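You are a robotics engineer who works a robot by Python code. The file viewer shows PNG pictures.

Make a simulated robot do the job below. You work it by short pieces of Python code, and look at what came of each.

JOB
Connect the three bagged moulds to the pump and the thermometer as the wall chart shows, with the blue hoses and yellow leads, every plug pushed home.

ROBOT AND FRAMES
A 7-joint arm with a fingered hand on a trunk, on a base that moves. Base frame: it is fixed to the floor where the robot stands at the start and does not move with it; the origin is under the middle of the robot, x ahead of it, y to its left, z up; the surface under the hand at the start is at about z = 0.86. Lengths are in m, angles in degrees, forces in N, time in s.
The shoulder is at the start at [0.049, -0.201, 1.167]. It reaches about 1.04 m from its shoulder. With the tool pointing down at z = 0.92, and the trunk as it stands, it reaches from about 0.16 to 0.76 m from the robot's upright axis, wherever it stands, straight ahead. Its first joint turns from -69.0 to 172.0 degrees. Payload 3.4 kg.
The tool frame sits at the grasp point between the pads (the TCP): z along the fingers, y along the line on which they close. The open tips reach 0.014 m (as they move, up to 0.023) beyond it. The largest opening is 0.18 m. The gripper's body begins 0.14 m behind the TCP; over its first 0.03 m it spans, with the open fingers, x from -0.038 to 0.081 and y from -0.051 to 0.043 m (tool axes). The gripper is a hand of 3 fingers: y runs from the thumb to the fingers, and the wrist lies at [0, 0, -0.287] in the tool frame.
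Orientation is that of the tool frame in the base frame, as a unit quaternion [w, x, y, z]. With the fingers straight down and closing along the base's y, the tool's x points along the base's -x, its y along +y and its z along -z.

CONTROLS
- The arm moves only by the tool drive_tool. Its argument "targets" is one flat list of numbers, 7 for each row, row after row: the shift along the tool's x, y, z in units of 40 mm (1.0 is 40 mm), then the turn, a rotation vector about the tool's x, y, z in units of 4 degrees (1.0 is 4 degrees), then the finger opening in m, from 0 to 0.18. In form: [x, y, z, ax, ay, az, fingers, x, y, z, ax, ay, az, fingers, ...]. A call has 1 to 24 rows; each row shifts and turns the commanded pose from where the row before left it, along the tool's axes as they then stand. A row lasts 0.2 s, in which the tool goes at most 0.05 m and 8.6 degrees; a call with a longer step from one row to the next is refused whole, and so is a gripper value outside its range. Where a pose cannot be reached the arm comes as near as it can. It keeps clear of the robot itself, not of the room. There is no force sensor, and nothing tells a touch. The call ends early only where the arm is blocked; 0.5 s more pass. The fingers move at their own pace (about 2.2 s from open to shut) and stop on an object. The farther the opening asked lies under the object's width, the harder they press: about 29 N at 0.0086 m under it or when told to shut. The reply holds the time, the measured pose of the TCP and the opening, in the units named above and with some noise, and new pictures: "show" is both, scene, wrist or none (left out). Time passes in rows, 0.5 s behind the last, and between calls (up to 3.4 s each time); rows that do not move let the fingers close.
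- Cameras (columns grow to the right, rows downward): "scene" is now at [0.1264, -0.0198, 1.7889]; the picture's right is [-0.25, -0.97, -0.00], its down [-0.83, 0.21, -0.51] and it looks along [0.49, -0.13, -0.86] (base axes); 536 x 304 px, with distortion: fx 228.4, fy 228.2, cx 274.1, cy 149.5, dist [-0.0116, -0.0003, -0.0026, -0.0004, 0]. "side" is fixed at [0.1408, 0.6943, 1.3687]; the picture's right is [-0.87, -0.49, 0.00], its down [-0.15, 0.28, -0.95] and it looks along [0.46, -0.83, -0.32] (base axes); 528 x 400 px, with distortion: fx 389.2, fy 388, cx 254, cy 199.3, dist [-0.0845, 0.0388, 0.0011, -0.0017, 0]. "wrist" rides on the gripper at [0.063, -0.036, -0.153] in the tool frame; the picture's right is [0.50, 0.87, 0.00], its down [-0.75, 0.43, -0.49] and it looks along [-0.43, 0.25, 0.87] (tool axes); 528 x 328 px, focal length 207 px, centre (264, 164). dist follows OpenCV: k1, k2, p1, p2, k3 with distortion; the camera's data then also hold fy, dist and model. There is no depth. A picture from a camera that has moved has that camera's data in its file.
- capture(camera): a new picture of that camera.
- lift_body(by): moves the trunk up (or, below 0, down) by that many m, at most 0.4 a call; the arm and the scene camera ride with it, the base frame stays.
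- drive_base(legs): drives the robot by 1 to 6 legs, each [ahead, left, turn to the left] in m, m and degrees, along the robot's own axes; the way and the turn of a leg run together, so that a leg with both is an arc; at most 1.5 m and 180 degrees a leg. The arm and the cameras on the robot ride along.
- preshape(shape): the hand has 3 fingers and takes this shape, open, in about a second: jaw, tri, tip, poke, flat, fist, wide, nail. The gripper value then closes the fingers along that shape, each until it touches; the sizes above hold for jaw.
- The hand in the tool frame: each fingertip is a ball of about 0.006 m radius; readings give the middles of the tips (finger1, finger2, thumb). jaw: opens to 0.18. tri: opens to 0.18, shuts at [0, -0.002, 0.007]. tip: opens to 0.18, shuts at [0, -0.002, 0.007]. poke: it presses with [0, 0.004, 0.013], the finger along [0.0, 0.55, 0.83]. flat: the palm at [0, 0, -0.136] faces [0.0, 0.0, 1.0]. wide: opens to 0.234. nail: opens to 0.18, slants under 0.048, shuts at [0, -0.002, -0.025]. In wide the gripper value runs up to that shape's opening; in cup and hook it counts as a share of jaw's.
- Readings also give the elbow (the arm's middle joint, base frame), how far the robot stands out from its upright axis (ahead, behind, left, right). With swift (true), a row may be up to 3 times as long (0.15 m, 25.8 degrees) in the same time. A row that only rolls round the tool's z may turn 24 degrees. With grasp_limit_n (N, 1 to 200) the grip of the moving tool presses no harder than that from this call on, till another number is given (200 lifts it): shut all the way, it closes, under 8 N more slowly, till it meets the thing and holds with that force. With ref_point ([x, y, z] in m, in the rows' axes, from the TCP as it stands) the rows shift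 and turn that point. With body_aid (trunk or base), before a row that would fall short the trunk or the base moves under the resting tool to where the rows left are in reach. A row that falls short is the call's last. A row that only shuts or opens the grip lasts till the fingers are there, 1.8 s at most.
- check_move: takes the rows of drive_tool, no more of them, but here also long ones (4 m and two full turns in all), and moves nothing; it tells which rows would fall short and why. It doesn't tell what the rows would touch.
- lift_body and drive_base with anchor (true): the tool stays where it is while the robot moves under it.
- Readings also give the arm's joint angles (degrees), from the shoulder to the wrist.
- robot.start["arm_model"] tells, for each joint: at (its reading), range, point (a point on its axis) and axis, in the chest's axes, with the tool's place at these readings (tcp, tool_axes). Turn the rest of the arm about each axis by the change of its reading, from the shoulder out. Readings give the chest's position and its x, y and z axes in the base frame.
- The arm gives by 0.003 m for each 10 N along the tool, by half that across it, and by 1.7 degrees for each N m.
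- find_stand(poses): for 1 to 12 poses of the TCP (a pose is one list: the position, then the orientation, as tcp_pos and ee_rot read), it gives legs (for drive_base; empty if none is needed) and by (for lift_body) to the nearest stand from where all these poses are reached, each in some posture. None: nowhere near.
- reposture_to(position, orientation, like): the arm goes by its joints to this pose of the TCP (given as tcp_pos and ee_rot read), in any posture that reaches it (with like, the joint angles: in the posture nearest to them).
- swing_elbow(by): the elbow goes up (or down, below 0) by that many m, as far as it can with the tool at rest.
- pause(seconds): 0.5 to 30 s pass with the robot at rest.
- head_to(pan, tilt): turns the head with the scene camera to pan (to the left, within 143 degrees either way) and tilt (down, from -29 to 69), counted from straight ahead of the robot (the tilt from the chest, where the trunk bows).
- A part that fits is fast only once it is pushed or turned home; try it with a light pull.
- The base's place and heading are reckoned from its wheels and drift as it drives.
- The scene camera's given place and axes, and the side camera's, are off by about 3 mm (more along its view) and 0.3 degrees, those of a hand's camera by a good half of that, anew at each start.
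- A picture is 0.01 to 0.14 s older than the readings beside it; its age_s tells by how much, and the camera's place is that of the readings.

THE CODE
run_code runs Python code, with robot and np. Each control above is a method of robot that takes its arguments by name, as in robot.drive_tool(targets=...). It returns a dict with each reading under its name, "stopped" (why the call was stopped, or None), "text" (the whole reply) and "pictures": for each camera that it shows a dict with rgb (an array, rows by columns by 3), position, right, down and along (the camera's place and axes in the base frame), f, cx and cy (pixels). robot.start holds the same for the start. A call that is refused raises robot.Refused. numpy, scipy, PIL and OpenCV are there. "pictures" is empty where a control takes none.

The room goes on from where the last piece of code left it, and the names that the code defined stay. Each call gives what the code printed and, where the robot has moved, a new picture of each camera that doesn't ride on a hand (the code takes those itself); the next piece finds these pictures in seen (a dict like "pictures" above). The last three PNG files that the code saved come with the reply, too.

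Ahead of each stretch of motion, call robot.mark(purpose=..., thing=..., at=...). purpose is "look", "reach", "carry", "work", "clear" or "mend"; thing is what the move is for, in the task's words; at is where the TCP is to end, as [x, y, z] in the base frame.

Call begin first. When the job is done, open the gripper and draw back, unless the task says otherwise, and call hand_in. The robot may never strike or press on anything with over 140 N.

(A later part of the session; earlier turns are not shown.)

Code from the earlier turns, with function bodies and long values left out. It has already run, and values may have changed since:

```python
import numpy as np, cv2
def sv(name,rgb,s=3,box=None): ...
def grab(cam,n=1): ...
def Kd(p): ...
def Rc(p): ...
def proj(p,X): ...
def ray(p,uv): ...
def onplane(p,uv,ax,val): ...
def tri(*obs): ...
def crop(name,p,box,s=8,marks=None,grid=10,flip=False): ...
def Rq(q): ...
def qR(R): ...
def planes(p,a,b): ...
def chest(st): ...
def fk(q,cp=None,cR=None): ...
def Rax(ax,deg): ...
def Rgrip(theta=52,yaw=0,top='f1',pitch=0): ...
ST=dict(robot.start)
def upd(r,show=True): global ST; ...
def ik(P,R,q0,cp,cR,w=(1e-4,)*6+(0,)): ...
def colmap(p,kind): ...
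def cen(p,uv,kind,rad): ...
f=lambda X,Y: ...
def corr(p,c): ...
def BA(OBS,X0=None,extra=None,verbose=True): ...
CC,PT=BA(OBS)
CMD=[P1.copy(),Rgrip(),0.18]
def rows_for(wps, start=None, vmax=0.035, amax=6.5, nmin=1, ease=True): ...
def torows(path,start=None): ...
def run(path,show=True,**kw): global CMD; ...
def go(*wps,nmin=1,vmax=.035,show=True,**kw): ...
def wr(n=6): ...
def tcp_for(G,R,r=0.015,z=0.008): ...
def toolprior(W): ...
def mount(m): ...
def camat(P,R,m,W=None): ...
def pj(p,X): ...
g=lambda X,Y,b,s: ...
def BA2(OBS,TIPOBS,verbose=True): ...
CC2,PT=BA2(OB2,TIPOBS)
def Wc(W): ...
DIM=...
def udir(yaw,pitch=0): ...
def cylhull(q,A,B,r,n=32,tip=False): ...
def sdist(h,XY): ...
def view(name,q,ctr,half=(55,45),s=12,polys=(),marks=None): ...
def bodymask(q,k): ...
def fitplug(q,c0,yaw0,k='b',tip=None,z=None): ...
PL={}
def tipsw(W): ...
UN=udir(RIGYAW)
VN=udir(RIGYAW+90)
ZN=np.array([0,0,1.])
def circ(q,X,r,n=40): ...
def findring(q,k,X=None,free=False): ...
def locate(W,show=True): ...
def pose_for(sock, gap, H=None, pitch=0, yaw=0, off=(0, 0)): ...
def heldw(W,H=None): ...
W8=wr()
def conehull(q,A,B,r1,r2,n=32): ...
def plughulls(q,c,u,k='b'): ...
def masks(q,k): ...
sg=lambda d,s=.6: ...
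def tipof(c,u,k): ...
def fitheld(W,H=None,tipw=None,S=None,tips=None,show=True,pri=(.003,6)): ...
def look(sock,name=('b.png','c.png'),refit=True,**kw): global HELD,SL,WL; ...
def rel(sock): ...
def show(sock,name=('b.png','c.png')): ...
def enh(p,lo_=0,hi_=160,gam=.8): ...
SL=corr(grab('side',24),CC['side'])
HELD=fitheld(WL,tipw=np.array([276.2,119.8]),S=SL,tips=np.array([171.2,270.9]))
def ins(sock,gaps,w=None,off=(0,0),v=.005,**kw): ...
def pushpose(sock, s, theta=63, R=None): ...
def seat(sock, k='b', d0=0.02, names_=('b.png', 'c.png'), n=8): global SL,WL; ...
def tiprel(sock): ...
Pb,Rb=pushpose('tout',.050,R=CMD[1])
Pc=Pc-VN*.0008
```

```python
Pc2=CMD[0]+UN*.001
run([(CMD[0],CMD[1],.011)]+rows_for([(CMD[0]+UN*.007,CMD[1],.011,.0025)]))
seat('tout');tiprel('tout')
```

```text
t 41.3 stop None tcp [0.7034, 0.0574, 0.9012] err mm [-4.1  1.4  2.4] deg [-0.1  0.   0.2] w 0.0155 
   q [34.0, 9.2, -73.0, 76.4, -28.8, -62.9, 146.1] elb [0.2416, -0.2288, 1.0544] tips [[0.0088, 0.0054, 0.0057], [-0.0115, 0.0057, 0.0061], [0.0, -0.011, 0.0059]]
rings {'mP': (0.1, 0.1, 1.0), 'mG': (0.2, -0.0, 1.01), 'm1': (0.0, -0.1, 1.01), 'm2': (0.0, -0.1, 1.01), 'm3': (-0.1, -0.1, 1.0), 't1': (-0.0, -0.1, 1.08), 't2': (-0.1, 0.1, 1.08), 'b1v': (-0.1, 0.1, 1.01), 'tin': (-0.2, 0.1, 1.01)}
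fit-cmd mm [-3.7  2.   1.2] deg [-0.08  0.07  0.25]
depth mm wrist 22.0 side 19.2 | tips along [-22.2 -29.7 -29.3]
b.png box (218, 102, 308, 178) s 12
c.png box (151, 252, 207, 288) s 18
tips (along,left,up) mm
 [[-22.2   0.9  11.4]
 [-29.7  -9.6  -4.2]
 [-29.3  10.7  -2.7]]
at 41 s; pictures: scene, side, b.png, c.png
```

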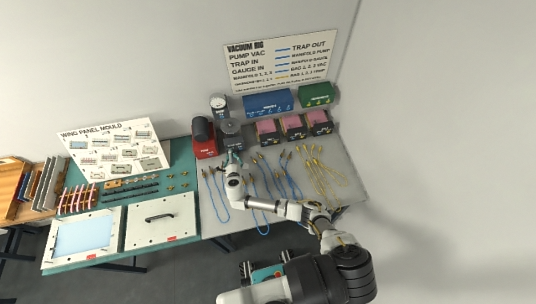

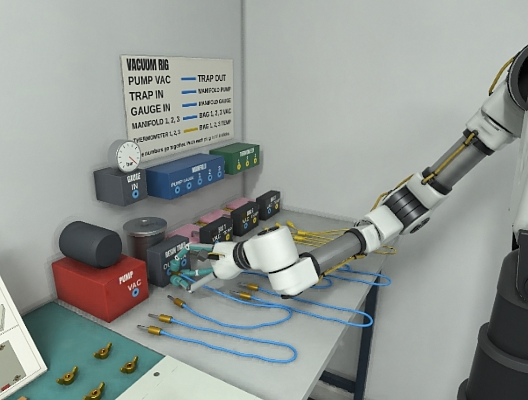

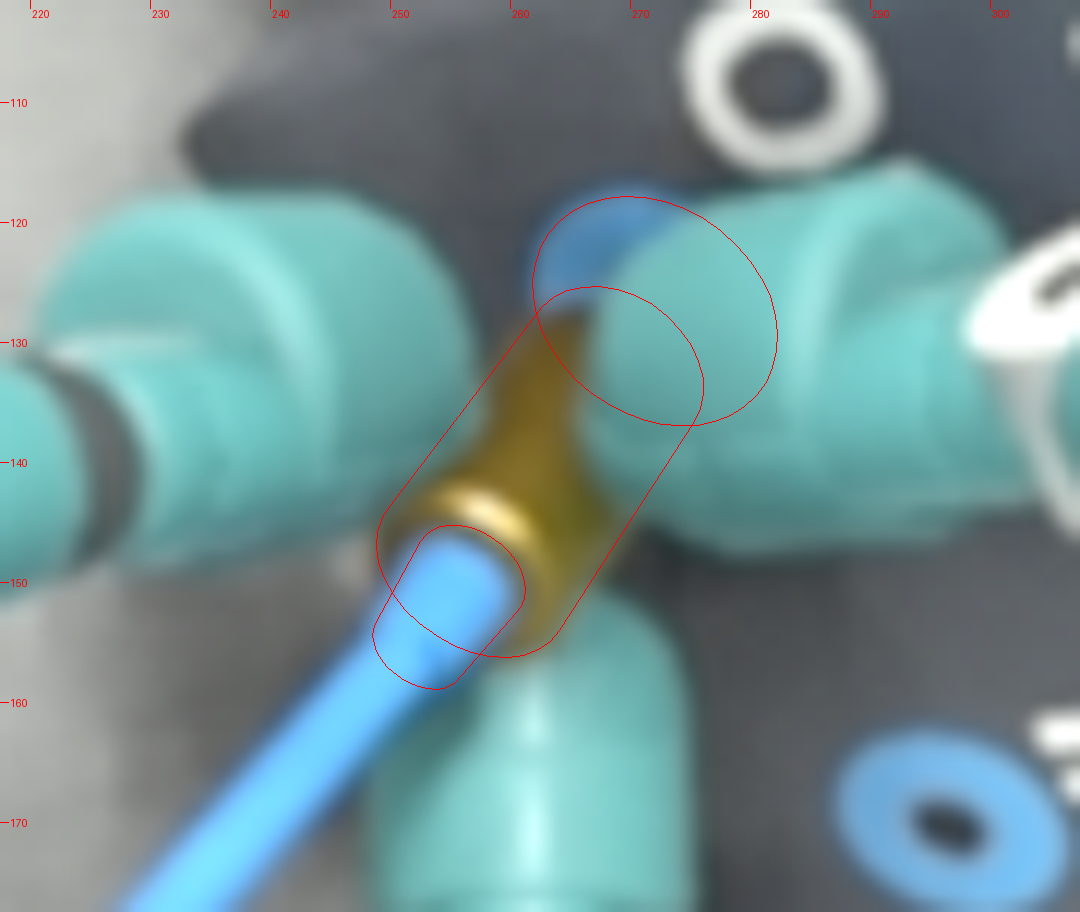

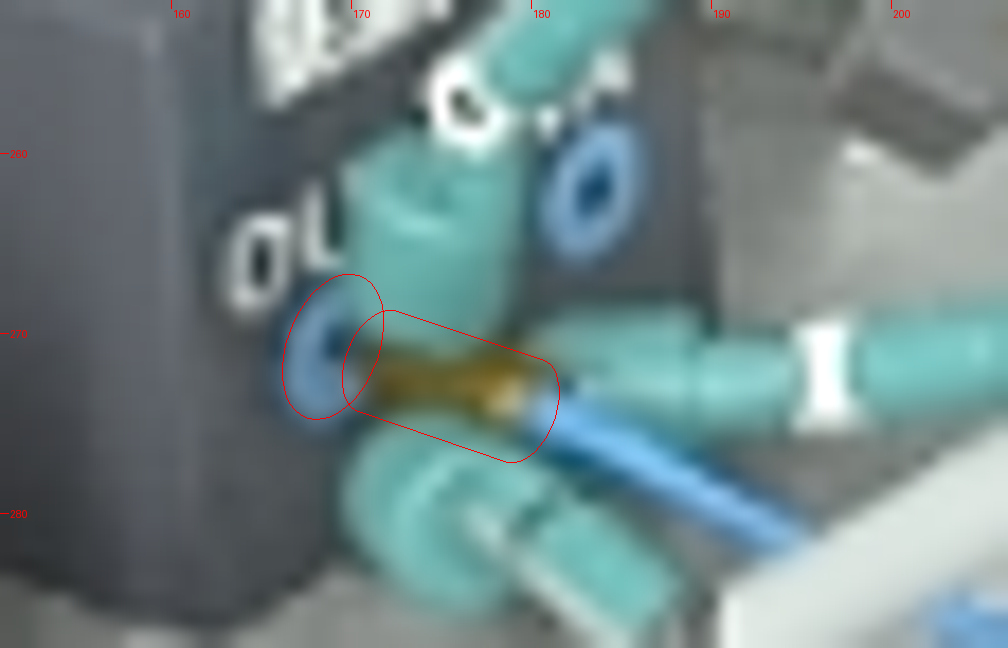

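```python
go((CMD[0]+UN*.007+VN*.0005,CMD[1],CMD[2],.0025))
seat('tout');tiprel('tout')
```

```text
t 42.4 stop None tcp [0.7107, 0.0561, 0.8992] err mm [-3.8 -0.3  0.4] deg [-0.1  0.   0.2] w 0.0156 
   q [34.5, 8.7, -72.7, 75.1, -28.6, -62.0, 146.1] elb [0.2457, -0.229, 1.0566] tips [[0.0088, 0.0054, 0.0057], [-0.0108, 0.0053, 0.0057], [0.0009, -0.0118, 0.0063]]
rings {'mP': (0.1, 0.1, 1.0), 'mG': (0.2, -0.0, 1.01), 'm1': (0.0, -0.1, 1.01), 'm2': (0.0, -0.1, 1.01), 'm3': (-0.1, -0.1, 1.0), 't1': (-0.0, -0.1, 1.09), 't2': (-0.1, 0.1, 1.07), 'b1v': (-0.2, 0.1, 1.01), 'tin': (-0.2, 0.1, 0.99)}
fit-cmd mm [-3.9  1.6  1.2] deg [-0.07  0.03  0.22]
depth mm wrist 28.5 side 21.5 | tips along [-15.4 -23.1 -21.9]
b.png box (217, 102, 307, 178) s 12
c.png box (151, 252, 207, 288) s 18
tips (along,left,up) mm
 [[-15.4   1.   11.5]
 [-23.1  -8.8  -3.7]
 [-21.9  11.9  -2.6]]
at 42 s; pictures: scene, side, b.png, c.png
```

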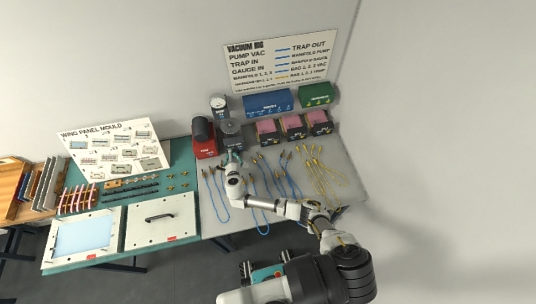

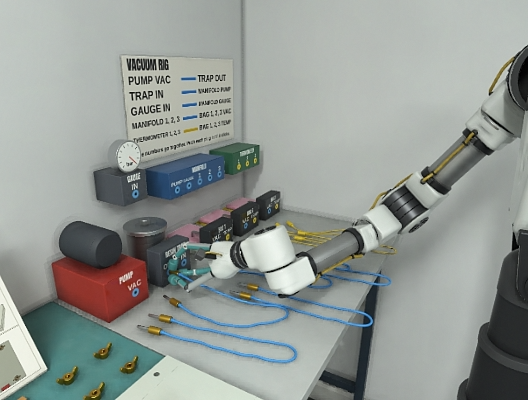

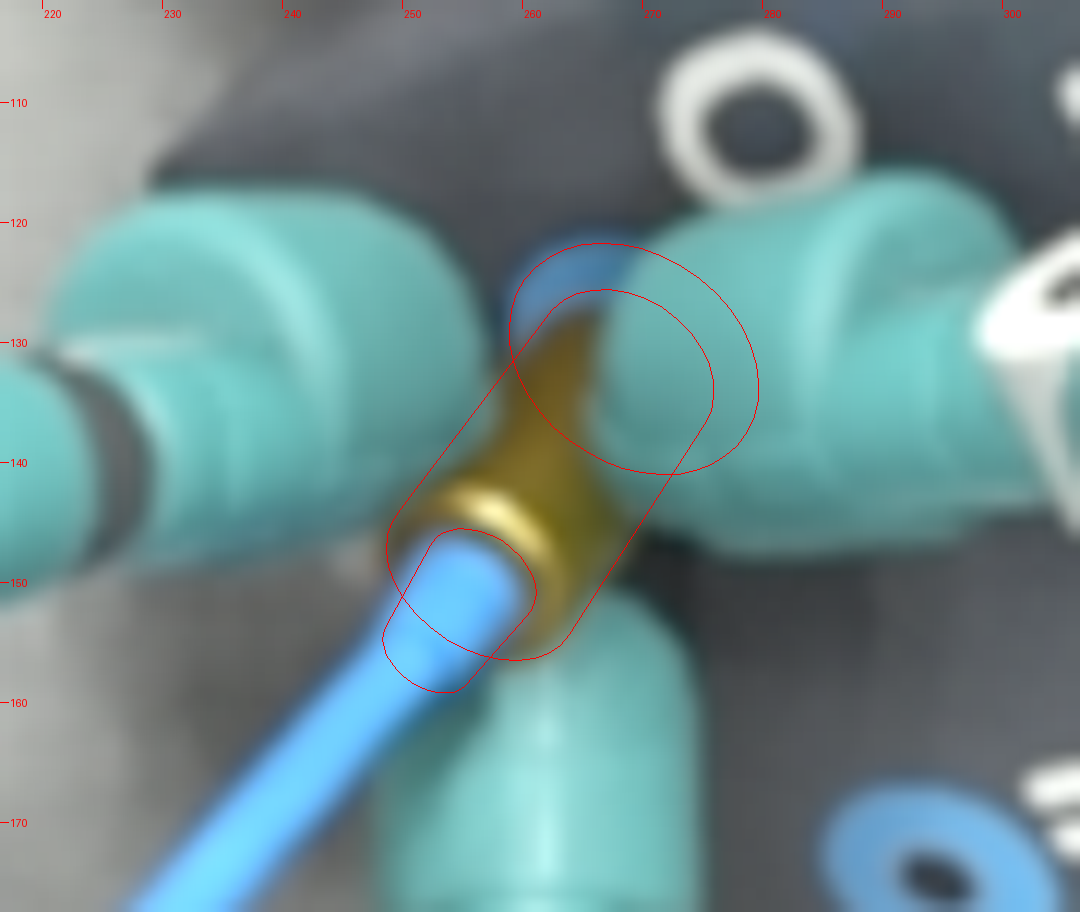

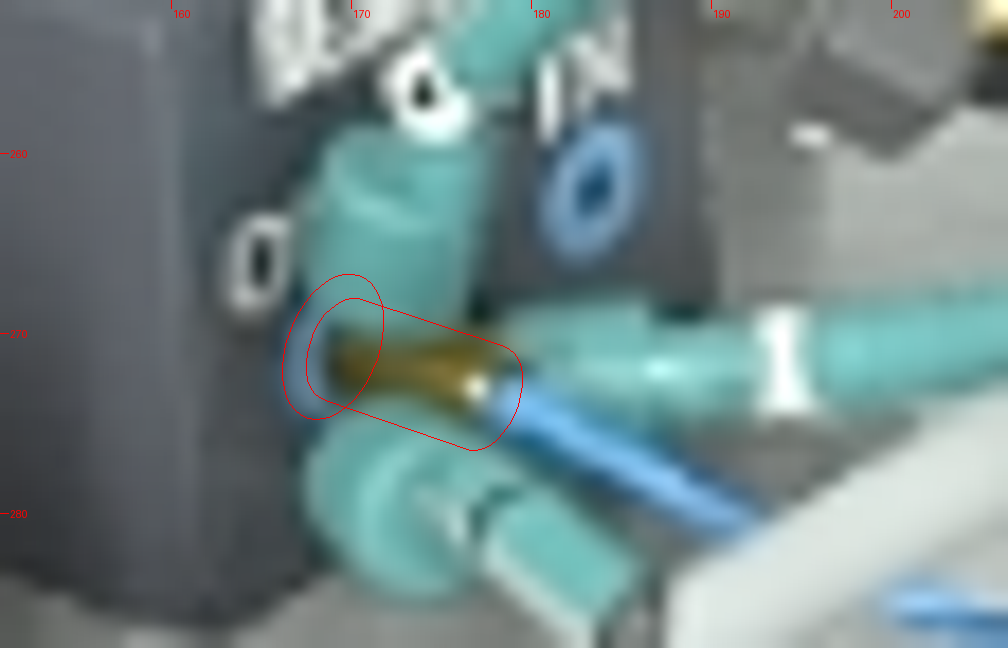

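```python
go((CMD[0]+UN*.007,CMD[1],CMD[2],.0025))
seat('tout');tiprel('tout')
```

```text
t 43.4 stop None tcp [0.7156, 0.0577, 0.9003] err mm [-5.9  1.5  1.5] deg [-0.1  0.1  0.1] w 0.0153 
   q [34.8, 8.3, -72.5, 74.1, -28.4, -61.5, 146.0] elb [0.246, -0.223, 1.0608] tips [[0.0089, 0.0056, 0.0061], [-0.0108, 0.0053, 0.0057], [0.0009, -0.0118, 0.0063]]
rings {'mP': (0.1, 0.2, 1.0), 'mG': (0.2, 0.0, 1.01), 'm1': (0.0, -0.1, 1.01), 'm2': (0.1, -0.1, 1.01), 'm3': (-0.1, -0.1, 0.99), 't1': (-0.1, -0.1, 1.08), 't2': (-0.1, 0.1, 1.07), 'b1v': (-0.1, 0.0, 1.01), 'tin': (-0.3, 0.1, 1.0)}
fit-cmd mm [-6.6  1.6  1.2] deg [-0.08  0.08  0.15]
depth mm wrist 32.5 side 30.5 | tips along [-10.6 -18.8 -17.6]
b.png box (217, 102, 307, 178) s 12
c.png box (151, 252, 207, 288) s 18
tips (along,left,up) mm
 [[-10.6   0.8  11.5]
 [-18.8  -8.8  -3.6]
 [-17.6  11.9  -2.5]]
at 43 s; pictures: scene, side, b.png, c.png
```

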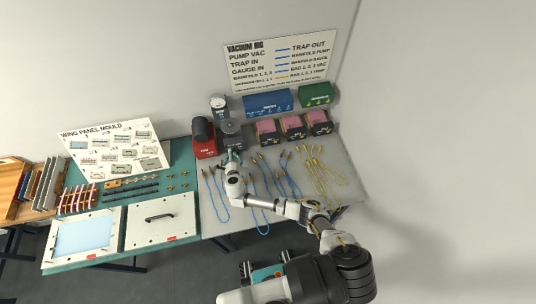

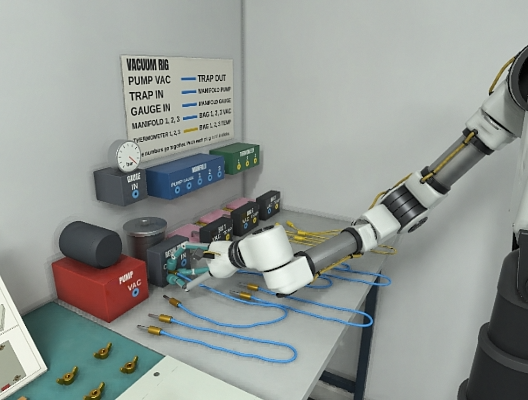

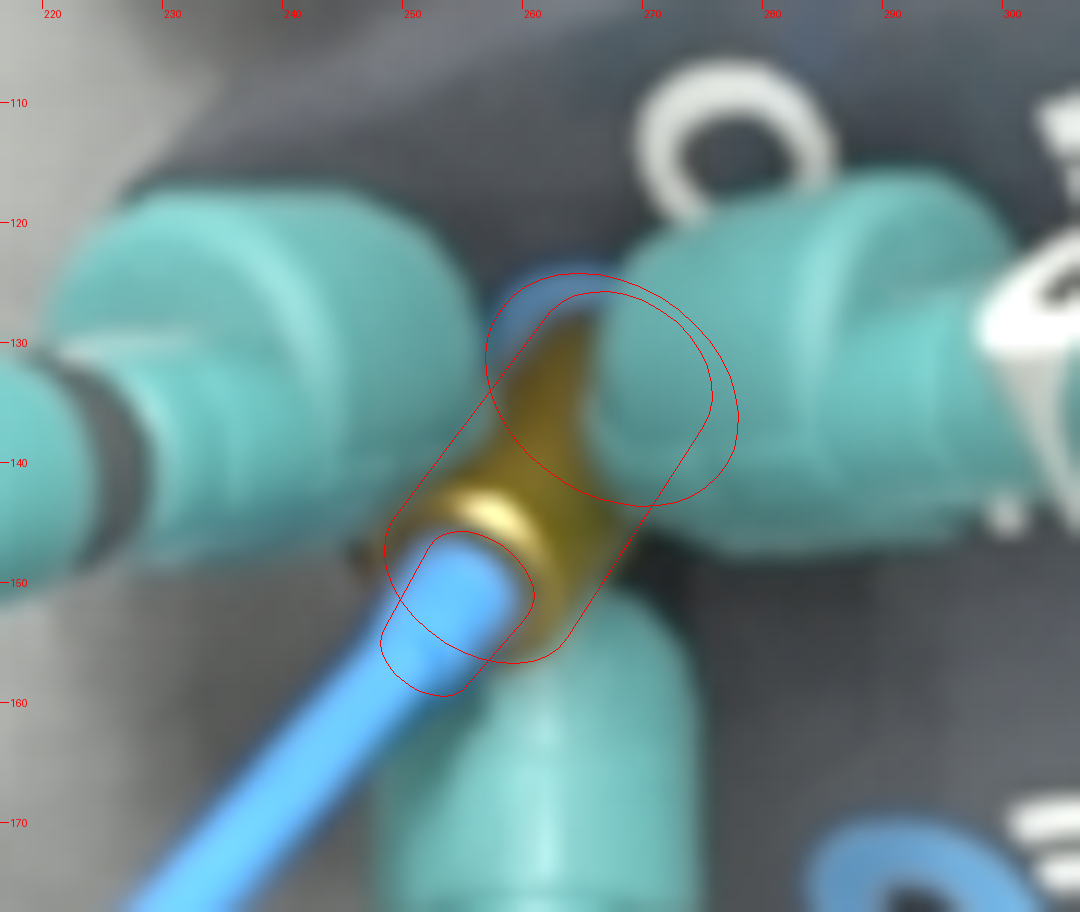

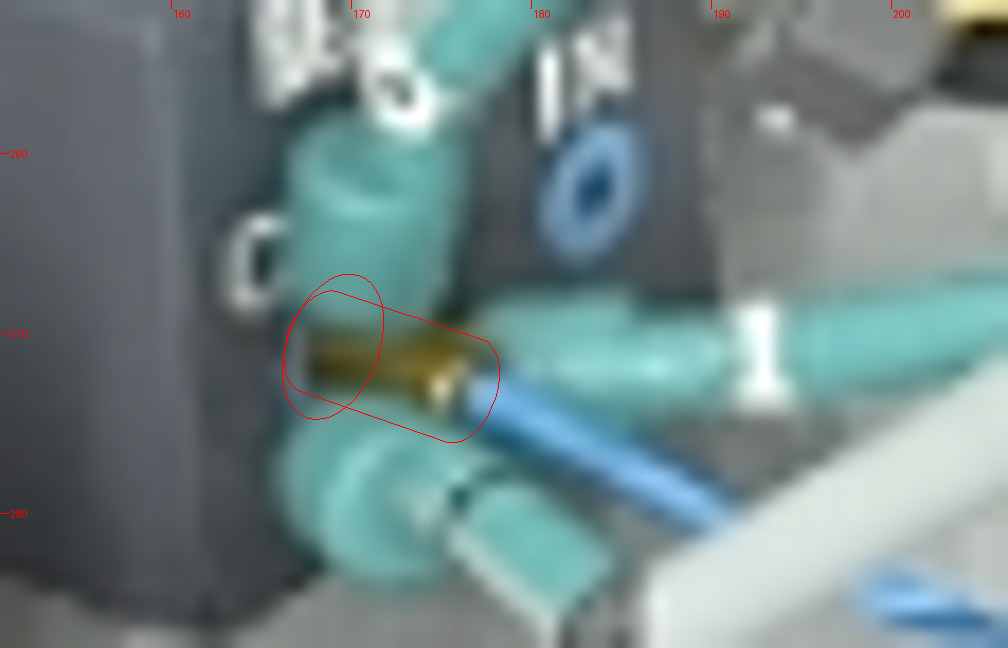

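```python
def hand_s(sock,W=None):
    W=W or WL;P,R=W['fit'];return ((P+R@[0,0,.007]-PT[sock])@UN)*1e3
print('before',hand_s('tout'))
go((CMD[0]+UN*.003,CMD[1],CMD[2],.002))
seat('tout',names_=('a.png','t.png'));print('pressed',hand_s('tout'))
back=-(WL['fit'][0]-CMD[0])@UN+.003
go((CMD[0]-UN*back,CMD[1],CMD[2],.005))
seat('tout');print('pulled',hand_s('tout'))
```

```text
before -14.593486556642143
t 44.5 stop None tcp [0.7163, 0.0575, 0.9007] err mm [-8.2  1.3  1.9] deg [-0.1  0.   0.2] w 0.0167 
   q [35.1, 8.0, -72.3, 73.4, -28.4, -61.1, 146.0] elb [0.2493, -0.2272, 1.0564] tips [[0.0053, 0.0048, 0.0046], [-0.0128, 0.0061, 0.0055], [0.0004, -0.0113, 0.006]]
rings {'mP': (0.1, 0.2, 0.99), 'mG': (0.2, 0.0, 1.0), 'm1': (0.0, -0.1, 1.01), 'm2': (0.0, -0.1, 1.0), 'm3': (-0.1, -0.1, 0.99), 't1': (-0.0, -0.1, 1.08), 't2': (-0.1, 0.1, 1.07), 'b1v': (-0.1, -0.0, 1.0), 'b1t': (-0.1, 0.1, 1.08), 'tin': (-0.1, -0.0, 1.0)}
fit-cmd mm [-7.3  2.9  2.4] deg [-0.08 -0.01  0.21]
depth mm wrist 31.8 side 30.8 | tips along [-11.3 -17.3 -15.7]
a.png box (215, 106, 305, 182) s 12
t.png box (151, 252, 207, 288) s 18
pressed -12.376947038925994
t 46.0 stop None tcp [0.7163, 0.0587, 0.9005] err mm [2.2 2.3 1.7] deg [-0.1 -0.3  0.1] w 0.0165 
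   q [35.0, 8.6, -73.1, 74.3, -28.7, -61.7, 146.7] elb [0.2476, -0.2273, 1.059] tips [[0.0067, 0.0053, 0.0049], [-0.012, 0.006, 0.0061], [0.0004, -0.0113, 0.006]]
rings {'mP': (0.0, 0.2, 1.0), 'mG': (0.1, 0.0, 1.01), 'm1': (-0.0, -0.1, 1.02), 'm2': (0.0, -0.1, 1.01), 'm3': (-0.1, -0.1, 1.0), 't1': (-0.0, -0.1, 1.09), 't2': (-0.1, 0.1, 1.08), 'b1v': (-0.1, -0.0, 1.01), 'b1t': (0.0, 0.1, 1.07), 'tin': (-0.1, 0.2, 1.0)}
fit-cmd mm [1.6 2.3 1.9] deg [-0.07 -0.23  0.16]
depth mm wrist 31.8 side 30.5 | tips along [-11.9 -18.  -17.2]
b.png box (216, 104, 306, 180) s 12
c.png box (151, 252, 207, 288) s 18
pulled -13.85019216968733
at 46 s; pictures: scene, side, t.png, b.png, c.png
```

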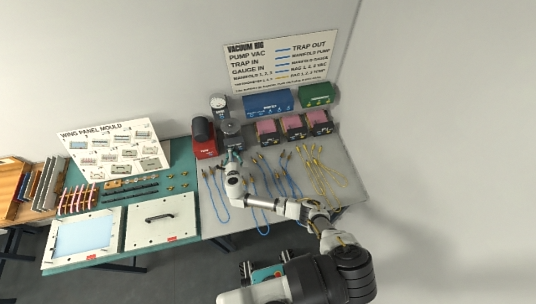

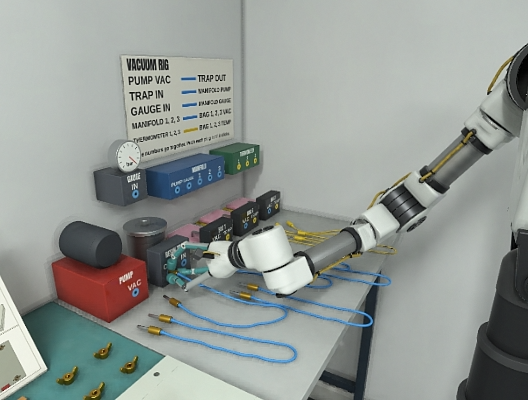

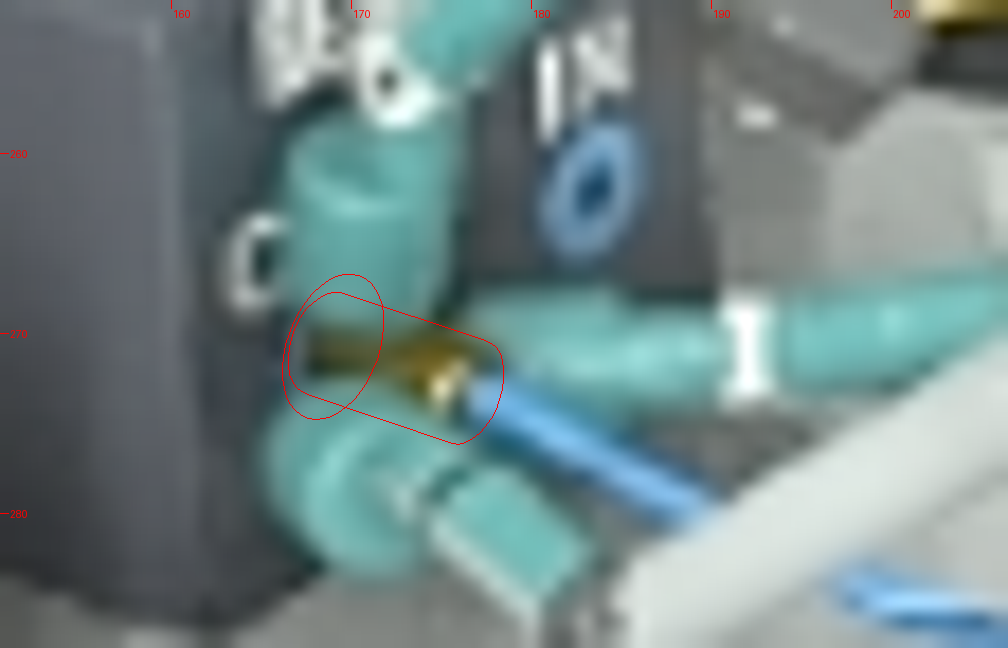

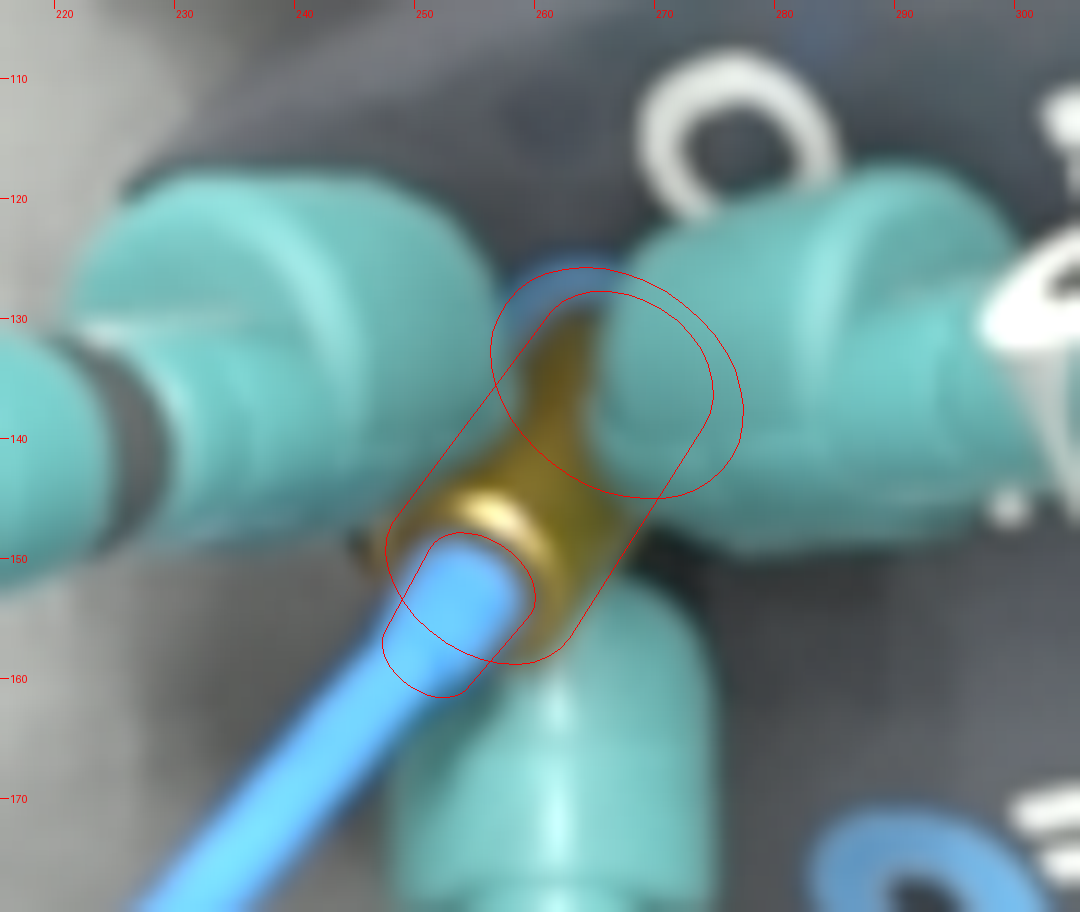

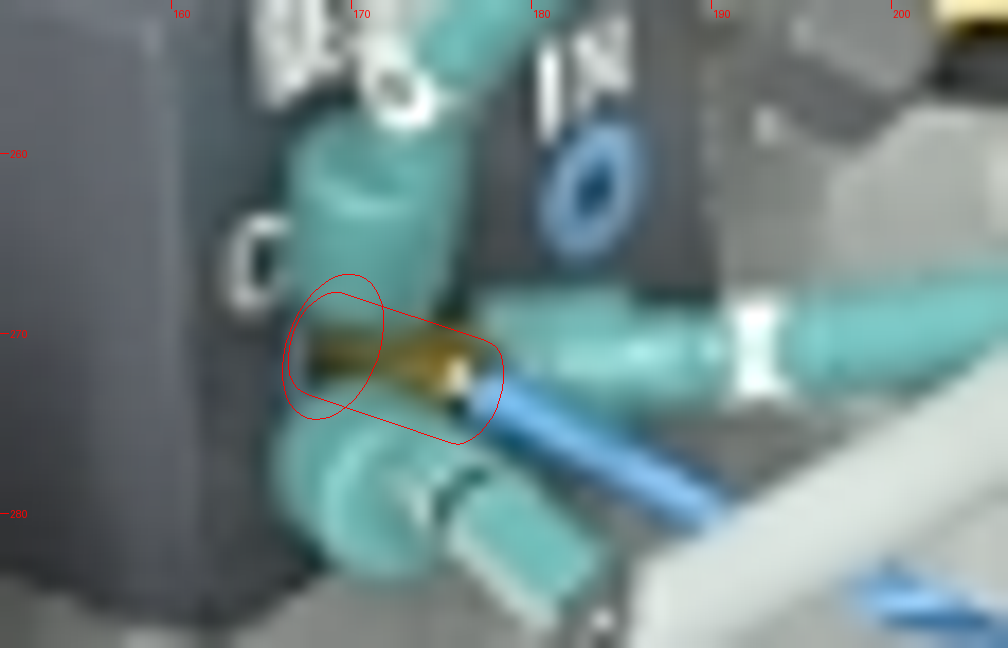

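```python
q=Wc(WL);PL['B0']=fitplug(q,[.66,.115],0);print(PL['B0'])
def overview(W=None,name='a.png',keys=(),s=3):
    q=Wc(W or WL);view(name,q,(264,164),(264,164),s,polys=sum([plughulls(q,PL[k][0],udir(PL[k][1]),'y' if k[0] in 'GHI' else 'b')[:2] for k in keys],[]))
overview(keys=['B0'])
view('c.png',SL,(220,300),(100,55),7,polys=plughulls(SL,PL['B0'][0],udir(PL['B0'][1])))
```

```text
(array([0.6637, 0.1249, 0.8672]), np.float64(-10.466660868985064))
a.png box (0, 0, 528, 328) s 3
c.png box (120, 245, 320, 355) s 7
at 46 s; pictures: a.png, c.png
```

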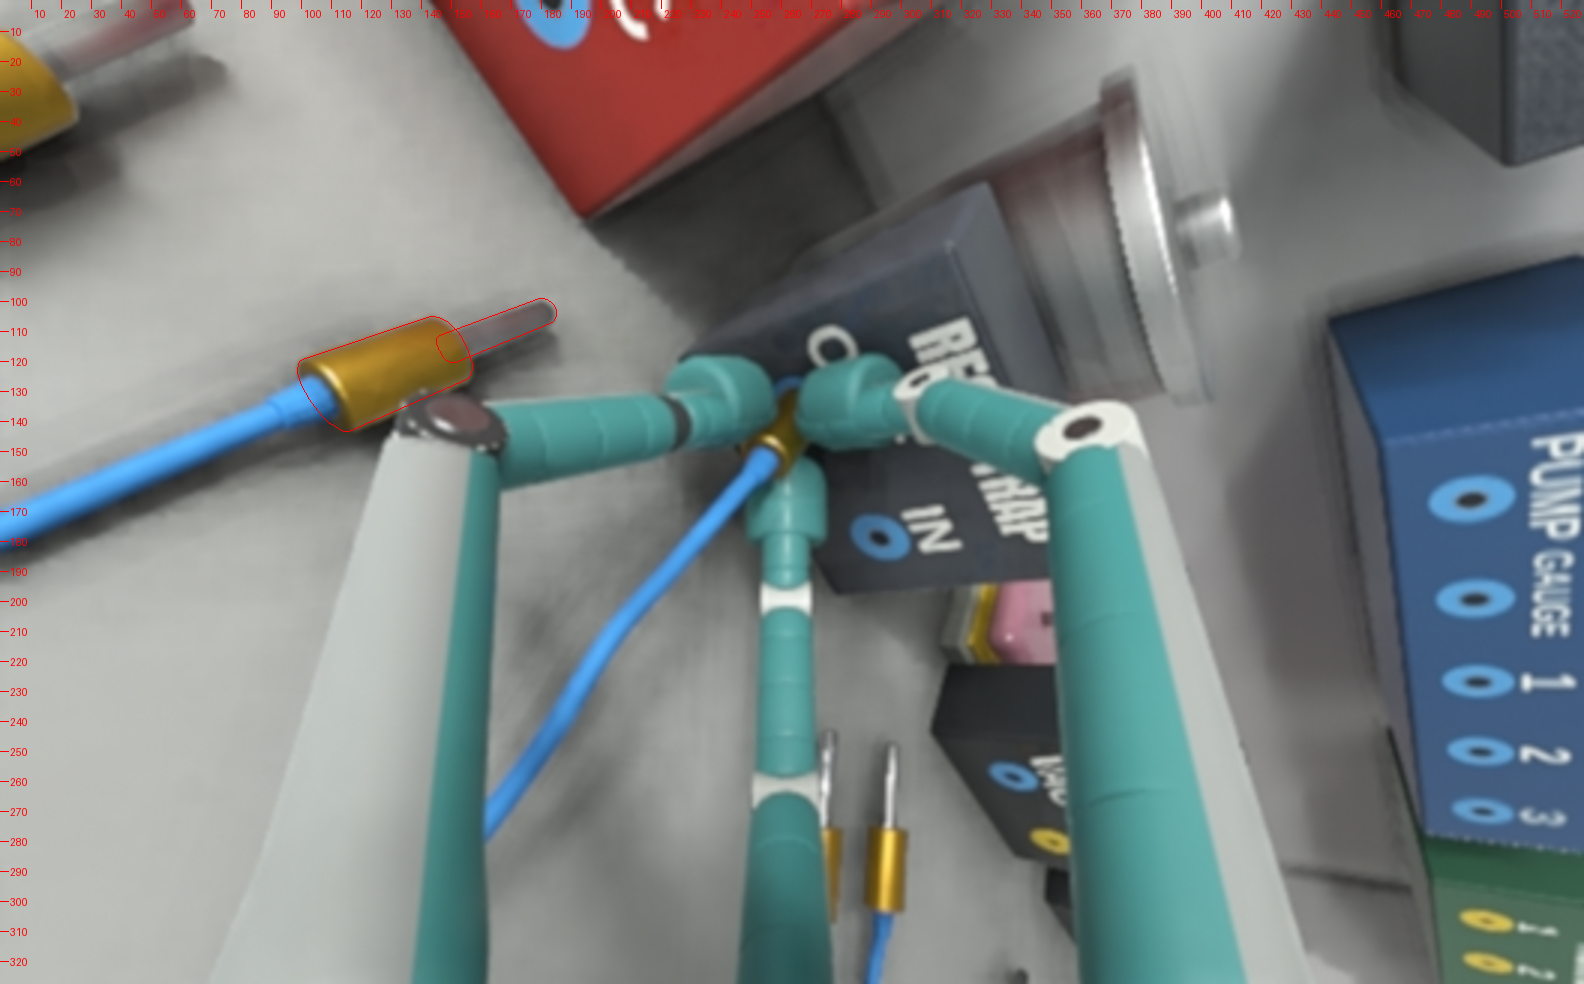

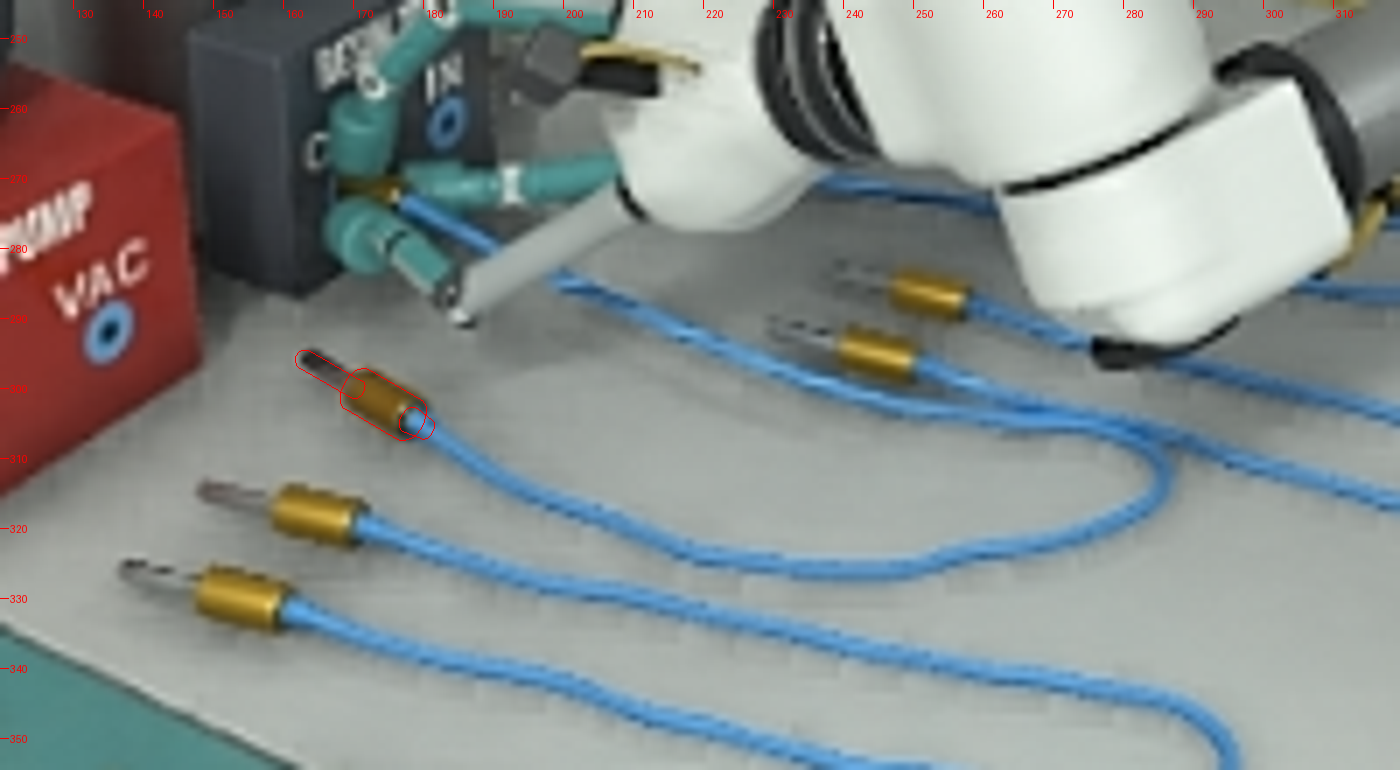

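```python
def clear(q,st=None):
    c_,r_=chest(st or ST);p,R,pts,ax=fk(q,c_,r_);Wp=pts[5];a=ax[5]
    F=pts[4]+ax[4]*((Wp-pts[4])@ax[4]);d=(F-Wp)/np.linalg.norm(F-Wp);E=F+d*.04;low=E[2]-.045*np.sqrt(1-d[2]**2)
    return dict(housing=E.round(3),low=round(low-.86,3),ymin=round(min(E[1]-.045,Wp[1]-d[1]*.045-.045,Wp[1]-.055,pts[3][1]-.07),3),elbow=pts[3].round(2),q=np.round(q))
print(clear(W8['st']['joint angles']));print(clear(ST['joint angles']))
cp,cR=chest(ST)
for P,y in [((.535,.02,.875),1),((.665,-.1,.875),23),((.53,-.2,.875),0),((.62,-.25,.875),-38),((.63,-.44,.875),-38),((.71,-.518,.895),0),((.80,-.518,1.056),0)]:
    q_,e,_=ik(np.array(P),Rgrip(63,y),np.array(ST['joint angles']),cp,cR);print(P,y,round(e,4),clear(q_))
GAP=.009
def grasp_pose(k,dz=0,theta=63,dyaw=-4,back=.006):
    c,yaw=PL[k];kk='y' if k[0] in 'GHI' else 'b';R=Rgrip(theta,yaw+dyaw);G=c-back*udir(yaw);r=(DIM[kk]['R']+.006)/.866
    return tcp_for([G[0],G[1]-.0006,.8648+dz],R,r=r,z=.007),R
def lookplug(k,tip=None,name='a.png',fresh=True):
    global WL
    kk='y' if k[0] in 'GHI' else 'b'
    if fresh: WL=wr(6);locate(WL,show=False)
    q=Wc(WL);old=PL[k];PL[k]=fitplug(q,*PL[k],k=kk,tip=tip);print(k,PL[k],'moved mm',((PL[k][0]-old[0])*1e3).round(1))
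    view(name,q,pj(q,PL[k][0])[0]+[6,-6],(55,42),11,polys=plughulls(q,PL[k][0],udir(PL[k][1]),kk))
def release(up=.03,back=.03):
    P,R,_=CMD;return [(P,R,.024)],[(P-UN*back*.5+ZN*up*.3,R,.028,.012),(P-UN*back+ZN*up,R,.028,.02)]
robot.mark(purpose='clear',thing='blue hose plug in TRAP OUT',at=(CMD[0]-UN*.03+ZN*.03).tolist())
a,b=release();run(a,show=False)
Pg,Rg=grasp_pose('C0',dz=.017)
robot.mark(purpose='reach',thing='blue hose plug for TRAP IN',at=grasp_pose('C0')[0].tolist())
go(*b,(Pg+[.02,0,.025],Rg,.028),(Pg,Rg,.028,.015))
lookplug('C0')
SL=corr(grab('side',6),CC['side']);view('c.png',SL,(220,290),(100,55),7)
```

```text
{'housing': array([0.329, 0.034, 0.912]), 'low': np.float64(0.032), 'ymin': np.float64(-0.349), 'elbow': array([ 0.21, -0.28,  1.04]), 'q': array([ 28.,  16., -77.,  86., -33., -58., 146.])}
{'housing': array([0.409, 0.07 , 0.938]), 'low': np.float64(0.058), 'ymin': np.float64(-0.299), 'elbow': array([ 0.25, -0.23,  1.06]), 'q': array([ 35.,   9., -73.,  74., -29., -62., 147.])}
(0.535, 0.02, 0.875) 1 0.0 {'housing': array([0.231, 0.013, 0.911]), 'low': np.float64(0.03), 'ymin': np.float64(-0.389), 'elbow': array([ 0.15, -0.32,  1.03]), 'q': array([ 20.,  22., -80.,  99., -40., -73., 151.])}
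(0.665, -0.1, 0.875) 23 0.0 {'housing': array([ 0.384, -0.217,  0.911]), 'low': np.float64(0.03), 'ymin': np.float64(-0.508), 'elbow': array([ 0.18, -0.44,  1.11]), 'q': array([ 30.,  42., -72.,  90., -32., -25., 149.])}
(0.53, -0.2, 0.875) 0 0.0 {'housing': array([ 0.228, -0.231,  0.915]), 'low': np.float64(0.031), 'ymin': np.float64(-0.563), 'elbow': array([ 0.11, -0.49,  1.13]), 'q': array([ 20.,  54., -80., 110., -41., -59., 167.])}
(0.62, -0.25, 0.875) -38 0.0 {'housing': array([ 0.368, -0.08 ,  0.913]), 'low': np.float64(0.031), 'ymin': np.float64(-0.421), 'elbow': array([ 0.17, -0.35,  1.05]), 'q': array([ 23.,  27., -64.,  89., -30., -86., 162.])}
(0.63, -0.44, 0.875) -38 0.0 {'housing': array([ 0.371, -0.282,  0.916]), 'low': np.float64(0.032), 'ymin': np.float64(-0.54), 'elbow': array([ 0.14, -0.47,  1.12]), 'q': array([ 24.,  48., -63.,  90., -21., -70., 169.])}
(0.71, -0.518, 0.895) 0 0.0 {'housing': array([ 0.406, -0.5  ,  0.932]), 'low': np.float64(0.051), 'ymin': np.float64(-0.573), 'elbow': array([ 0.11, -0.5 ,  1.14]), 'q': array([ 16.,  53., -38.,  69., -19.,  -3., 140.])}
(0.8, -0.518, 1.056) 0 0.0 {'housing': array([ 0.498, -0.487,  1.096]), 'low': np.float64(0.212), 'ymin': np.float64(-0.604), 'elbow': array([ 0.19, -0.53,  1.27]), 'q': array([ 59.,  64., -83.,  75.,  14., -11., 133.])}
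t 49.6 stop None tcp [0.5311, 0.0202, 0.8923] err mm [0.4 0.6 0.5] deg [-0.  -0.1  0.1] w 0.0294 
   q [18.9, 22.1, -78.1, 102.6, -40.5, -74.5, 147.3] elb [0.1454, -0.3162, 1.0255] tips [[0.0169, 0.01, 0.0073], [-0.018, 0.01, 0.0067], [0.0001, -0.0207, 0.0069]]
C0 (array([0.5398, 0.0212, 0.8672]), np.float64(5.906224739259138)) moved mm [ 0.3  0.5 -0.3]
a.png box (194, 98, 304, 182) s 11
c.png box (120, 235, 320, 345) s 7
at 50 s; pictures: scene, side, a.png, c.png
```

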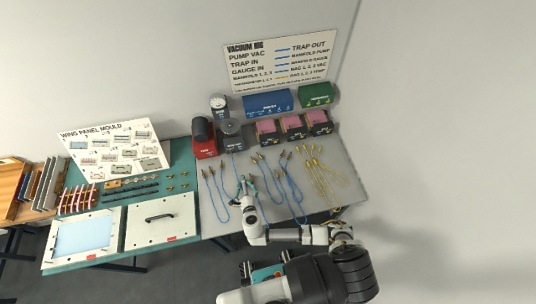

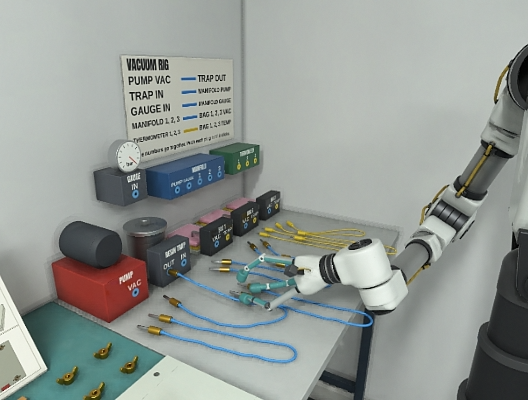

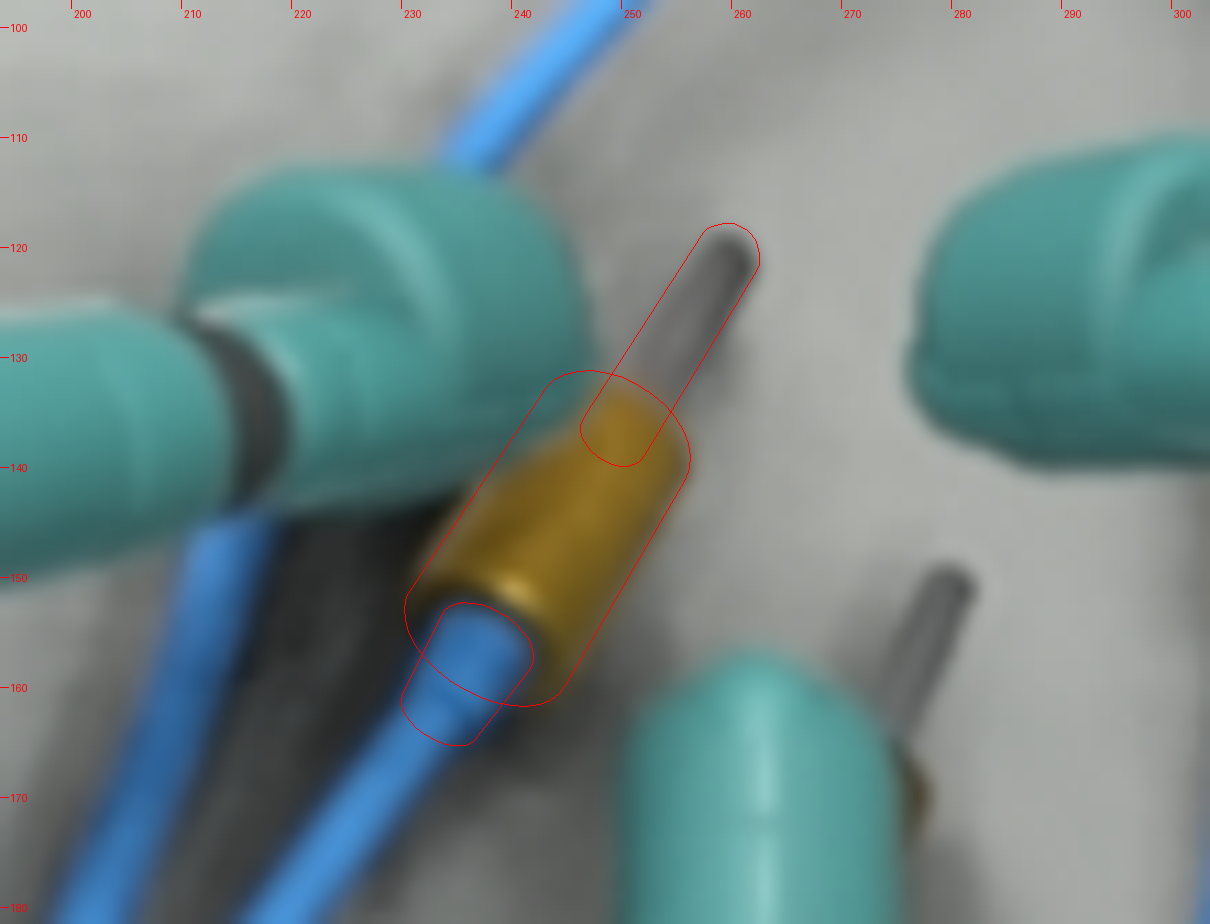

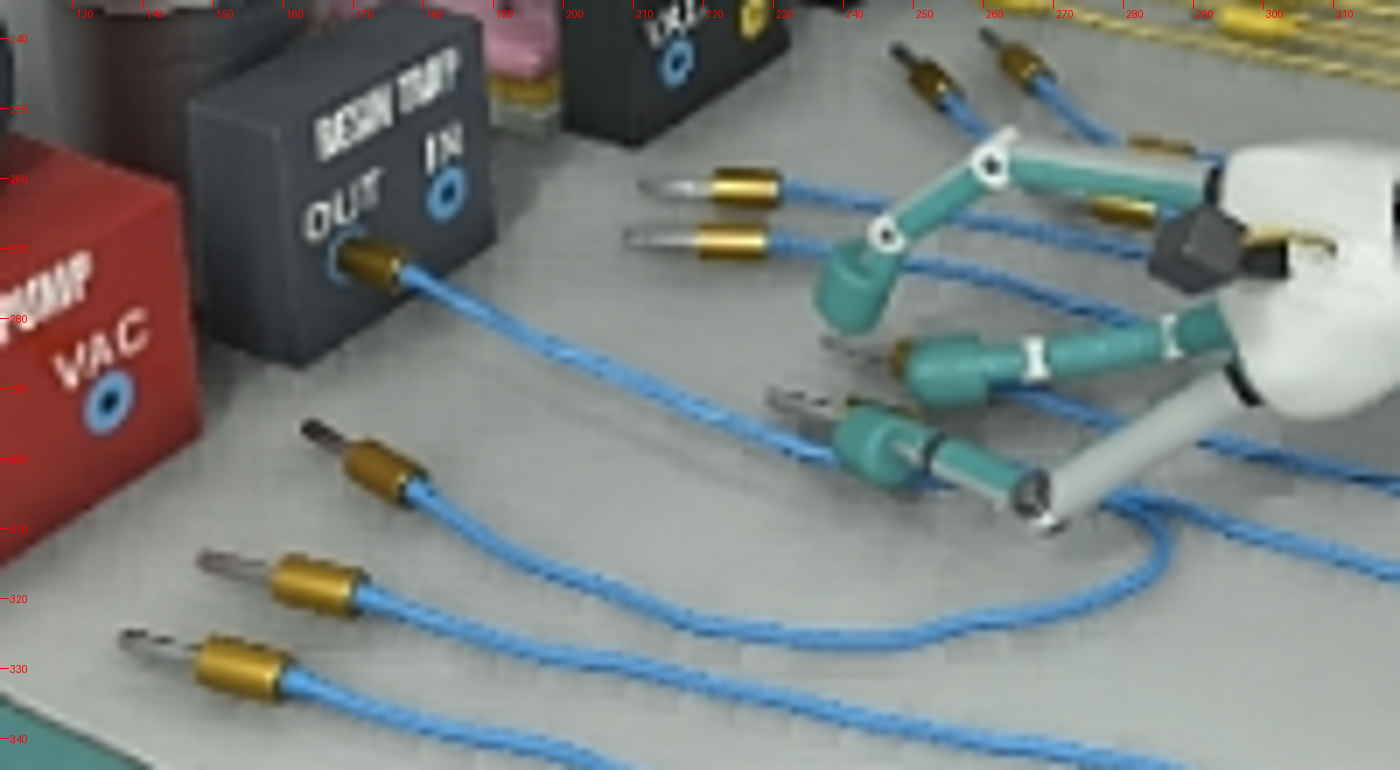

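```python
q=Wc(WL);print([onplane(q,uv,2,.863).round(4) for uv in[(213.5,147),(207,170),(236,111)]])
DIM['b']['R']=.0071;DIM['b']['PL']=.0297
def pick(k,wopen=.026,wgrip=.0145,lift=.015,**kw):
    global HELD,WL
    kk='y' if k[0] in 'GHI' else 'b';Pg,Rg=grasp_pose(k,**kw);c,yaw=PL[k]
    run(rows_for([(Pg,Rg,wopen,.007)])+[(Pg,Rg,wopen),(Pg,Rg,wgrip)])
    WL=wr(6);q=locate(WL,show=False);P,R=WL['fit'];HELD=dict(c=R.T@(c-P),u=R.T@udir(yaw),k=kk);print('tips z',tipsw(WL)[:,2].round(4),'held c',(HELD['c']*1e3).round(1),HELD['u'].round(3))
    view('a.png',enh(q,0,200),(265,135),(40,35),12,polys=plughulls(q,c,udir(yaw),kk))
pick('C0',wopen=.024)
```

```text
[array([0.5145, 0.0396, 0.863 ]), array([0.4961, 0.0306, 0.863 ]), array([0.5617, 0.0483, 0.863 ])]
t 52.0 stop None tcp [0.5302, 0.0204, 0.8784] err mm [-0.8  0.5  3.7] deg [ 0.2 -0.2 -0. ] w 0.0095 
   q [18.4, 22.5, -78.1, 100.5, -41.6, -71.8, 149.1] elb [0.1438, -0.3189, 1.0226] tips [[0.004, -0.0002, 0.0036], [0.0016, 0.0085, 0.0038], [0.0007, -0.0083, 0.006]]
tips z [0.8794 0.8813 0.8721] held c [-5.1 -2.1 13.1] [0.423 0.164 0.891]
a.png box (225, 100, 305, 170) s 12
at 52 s; pictures: scene, side, a.png
```

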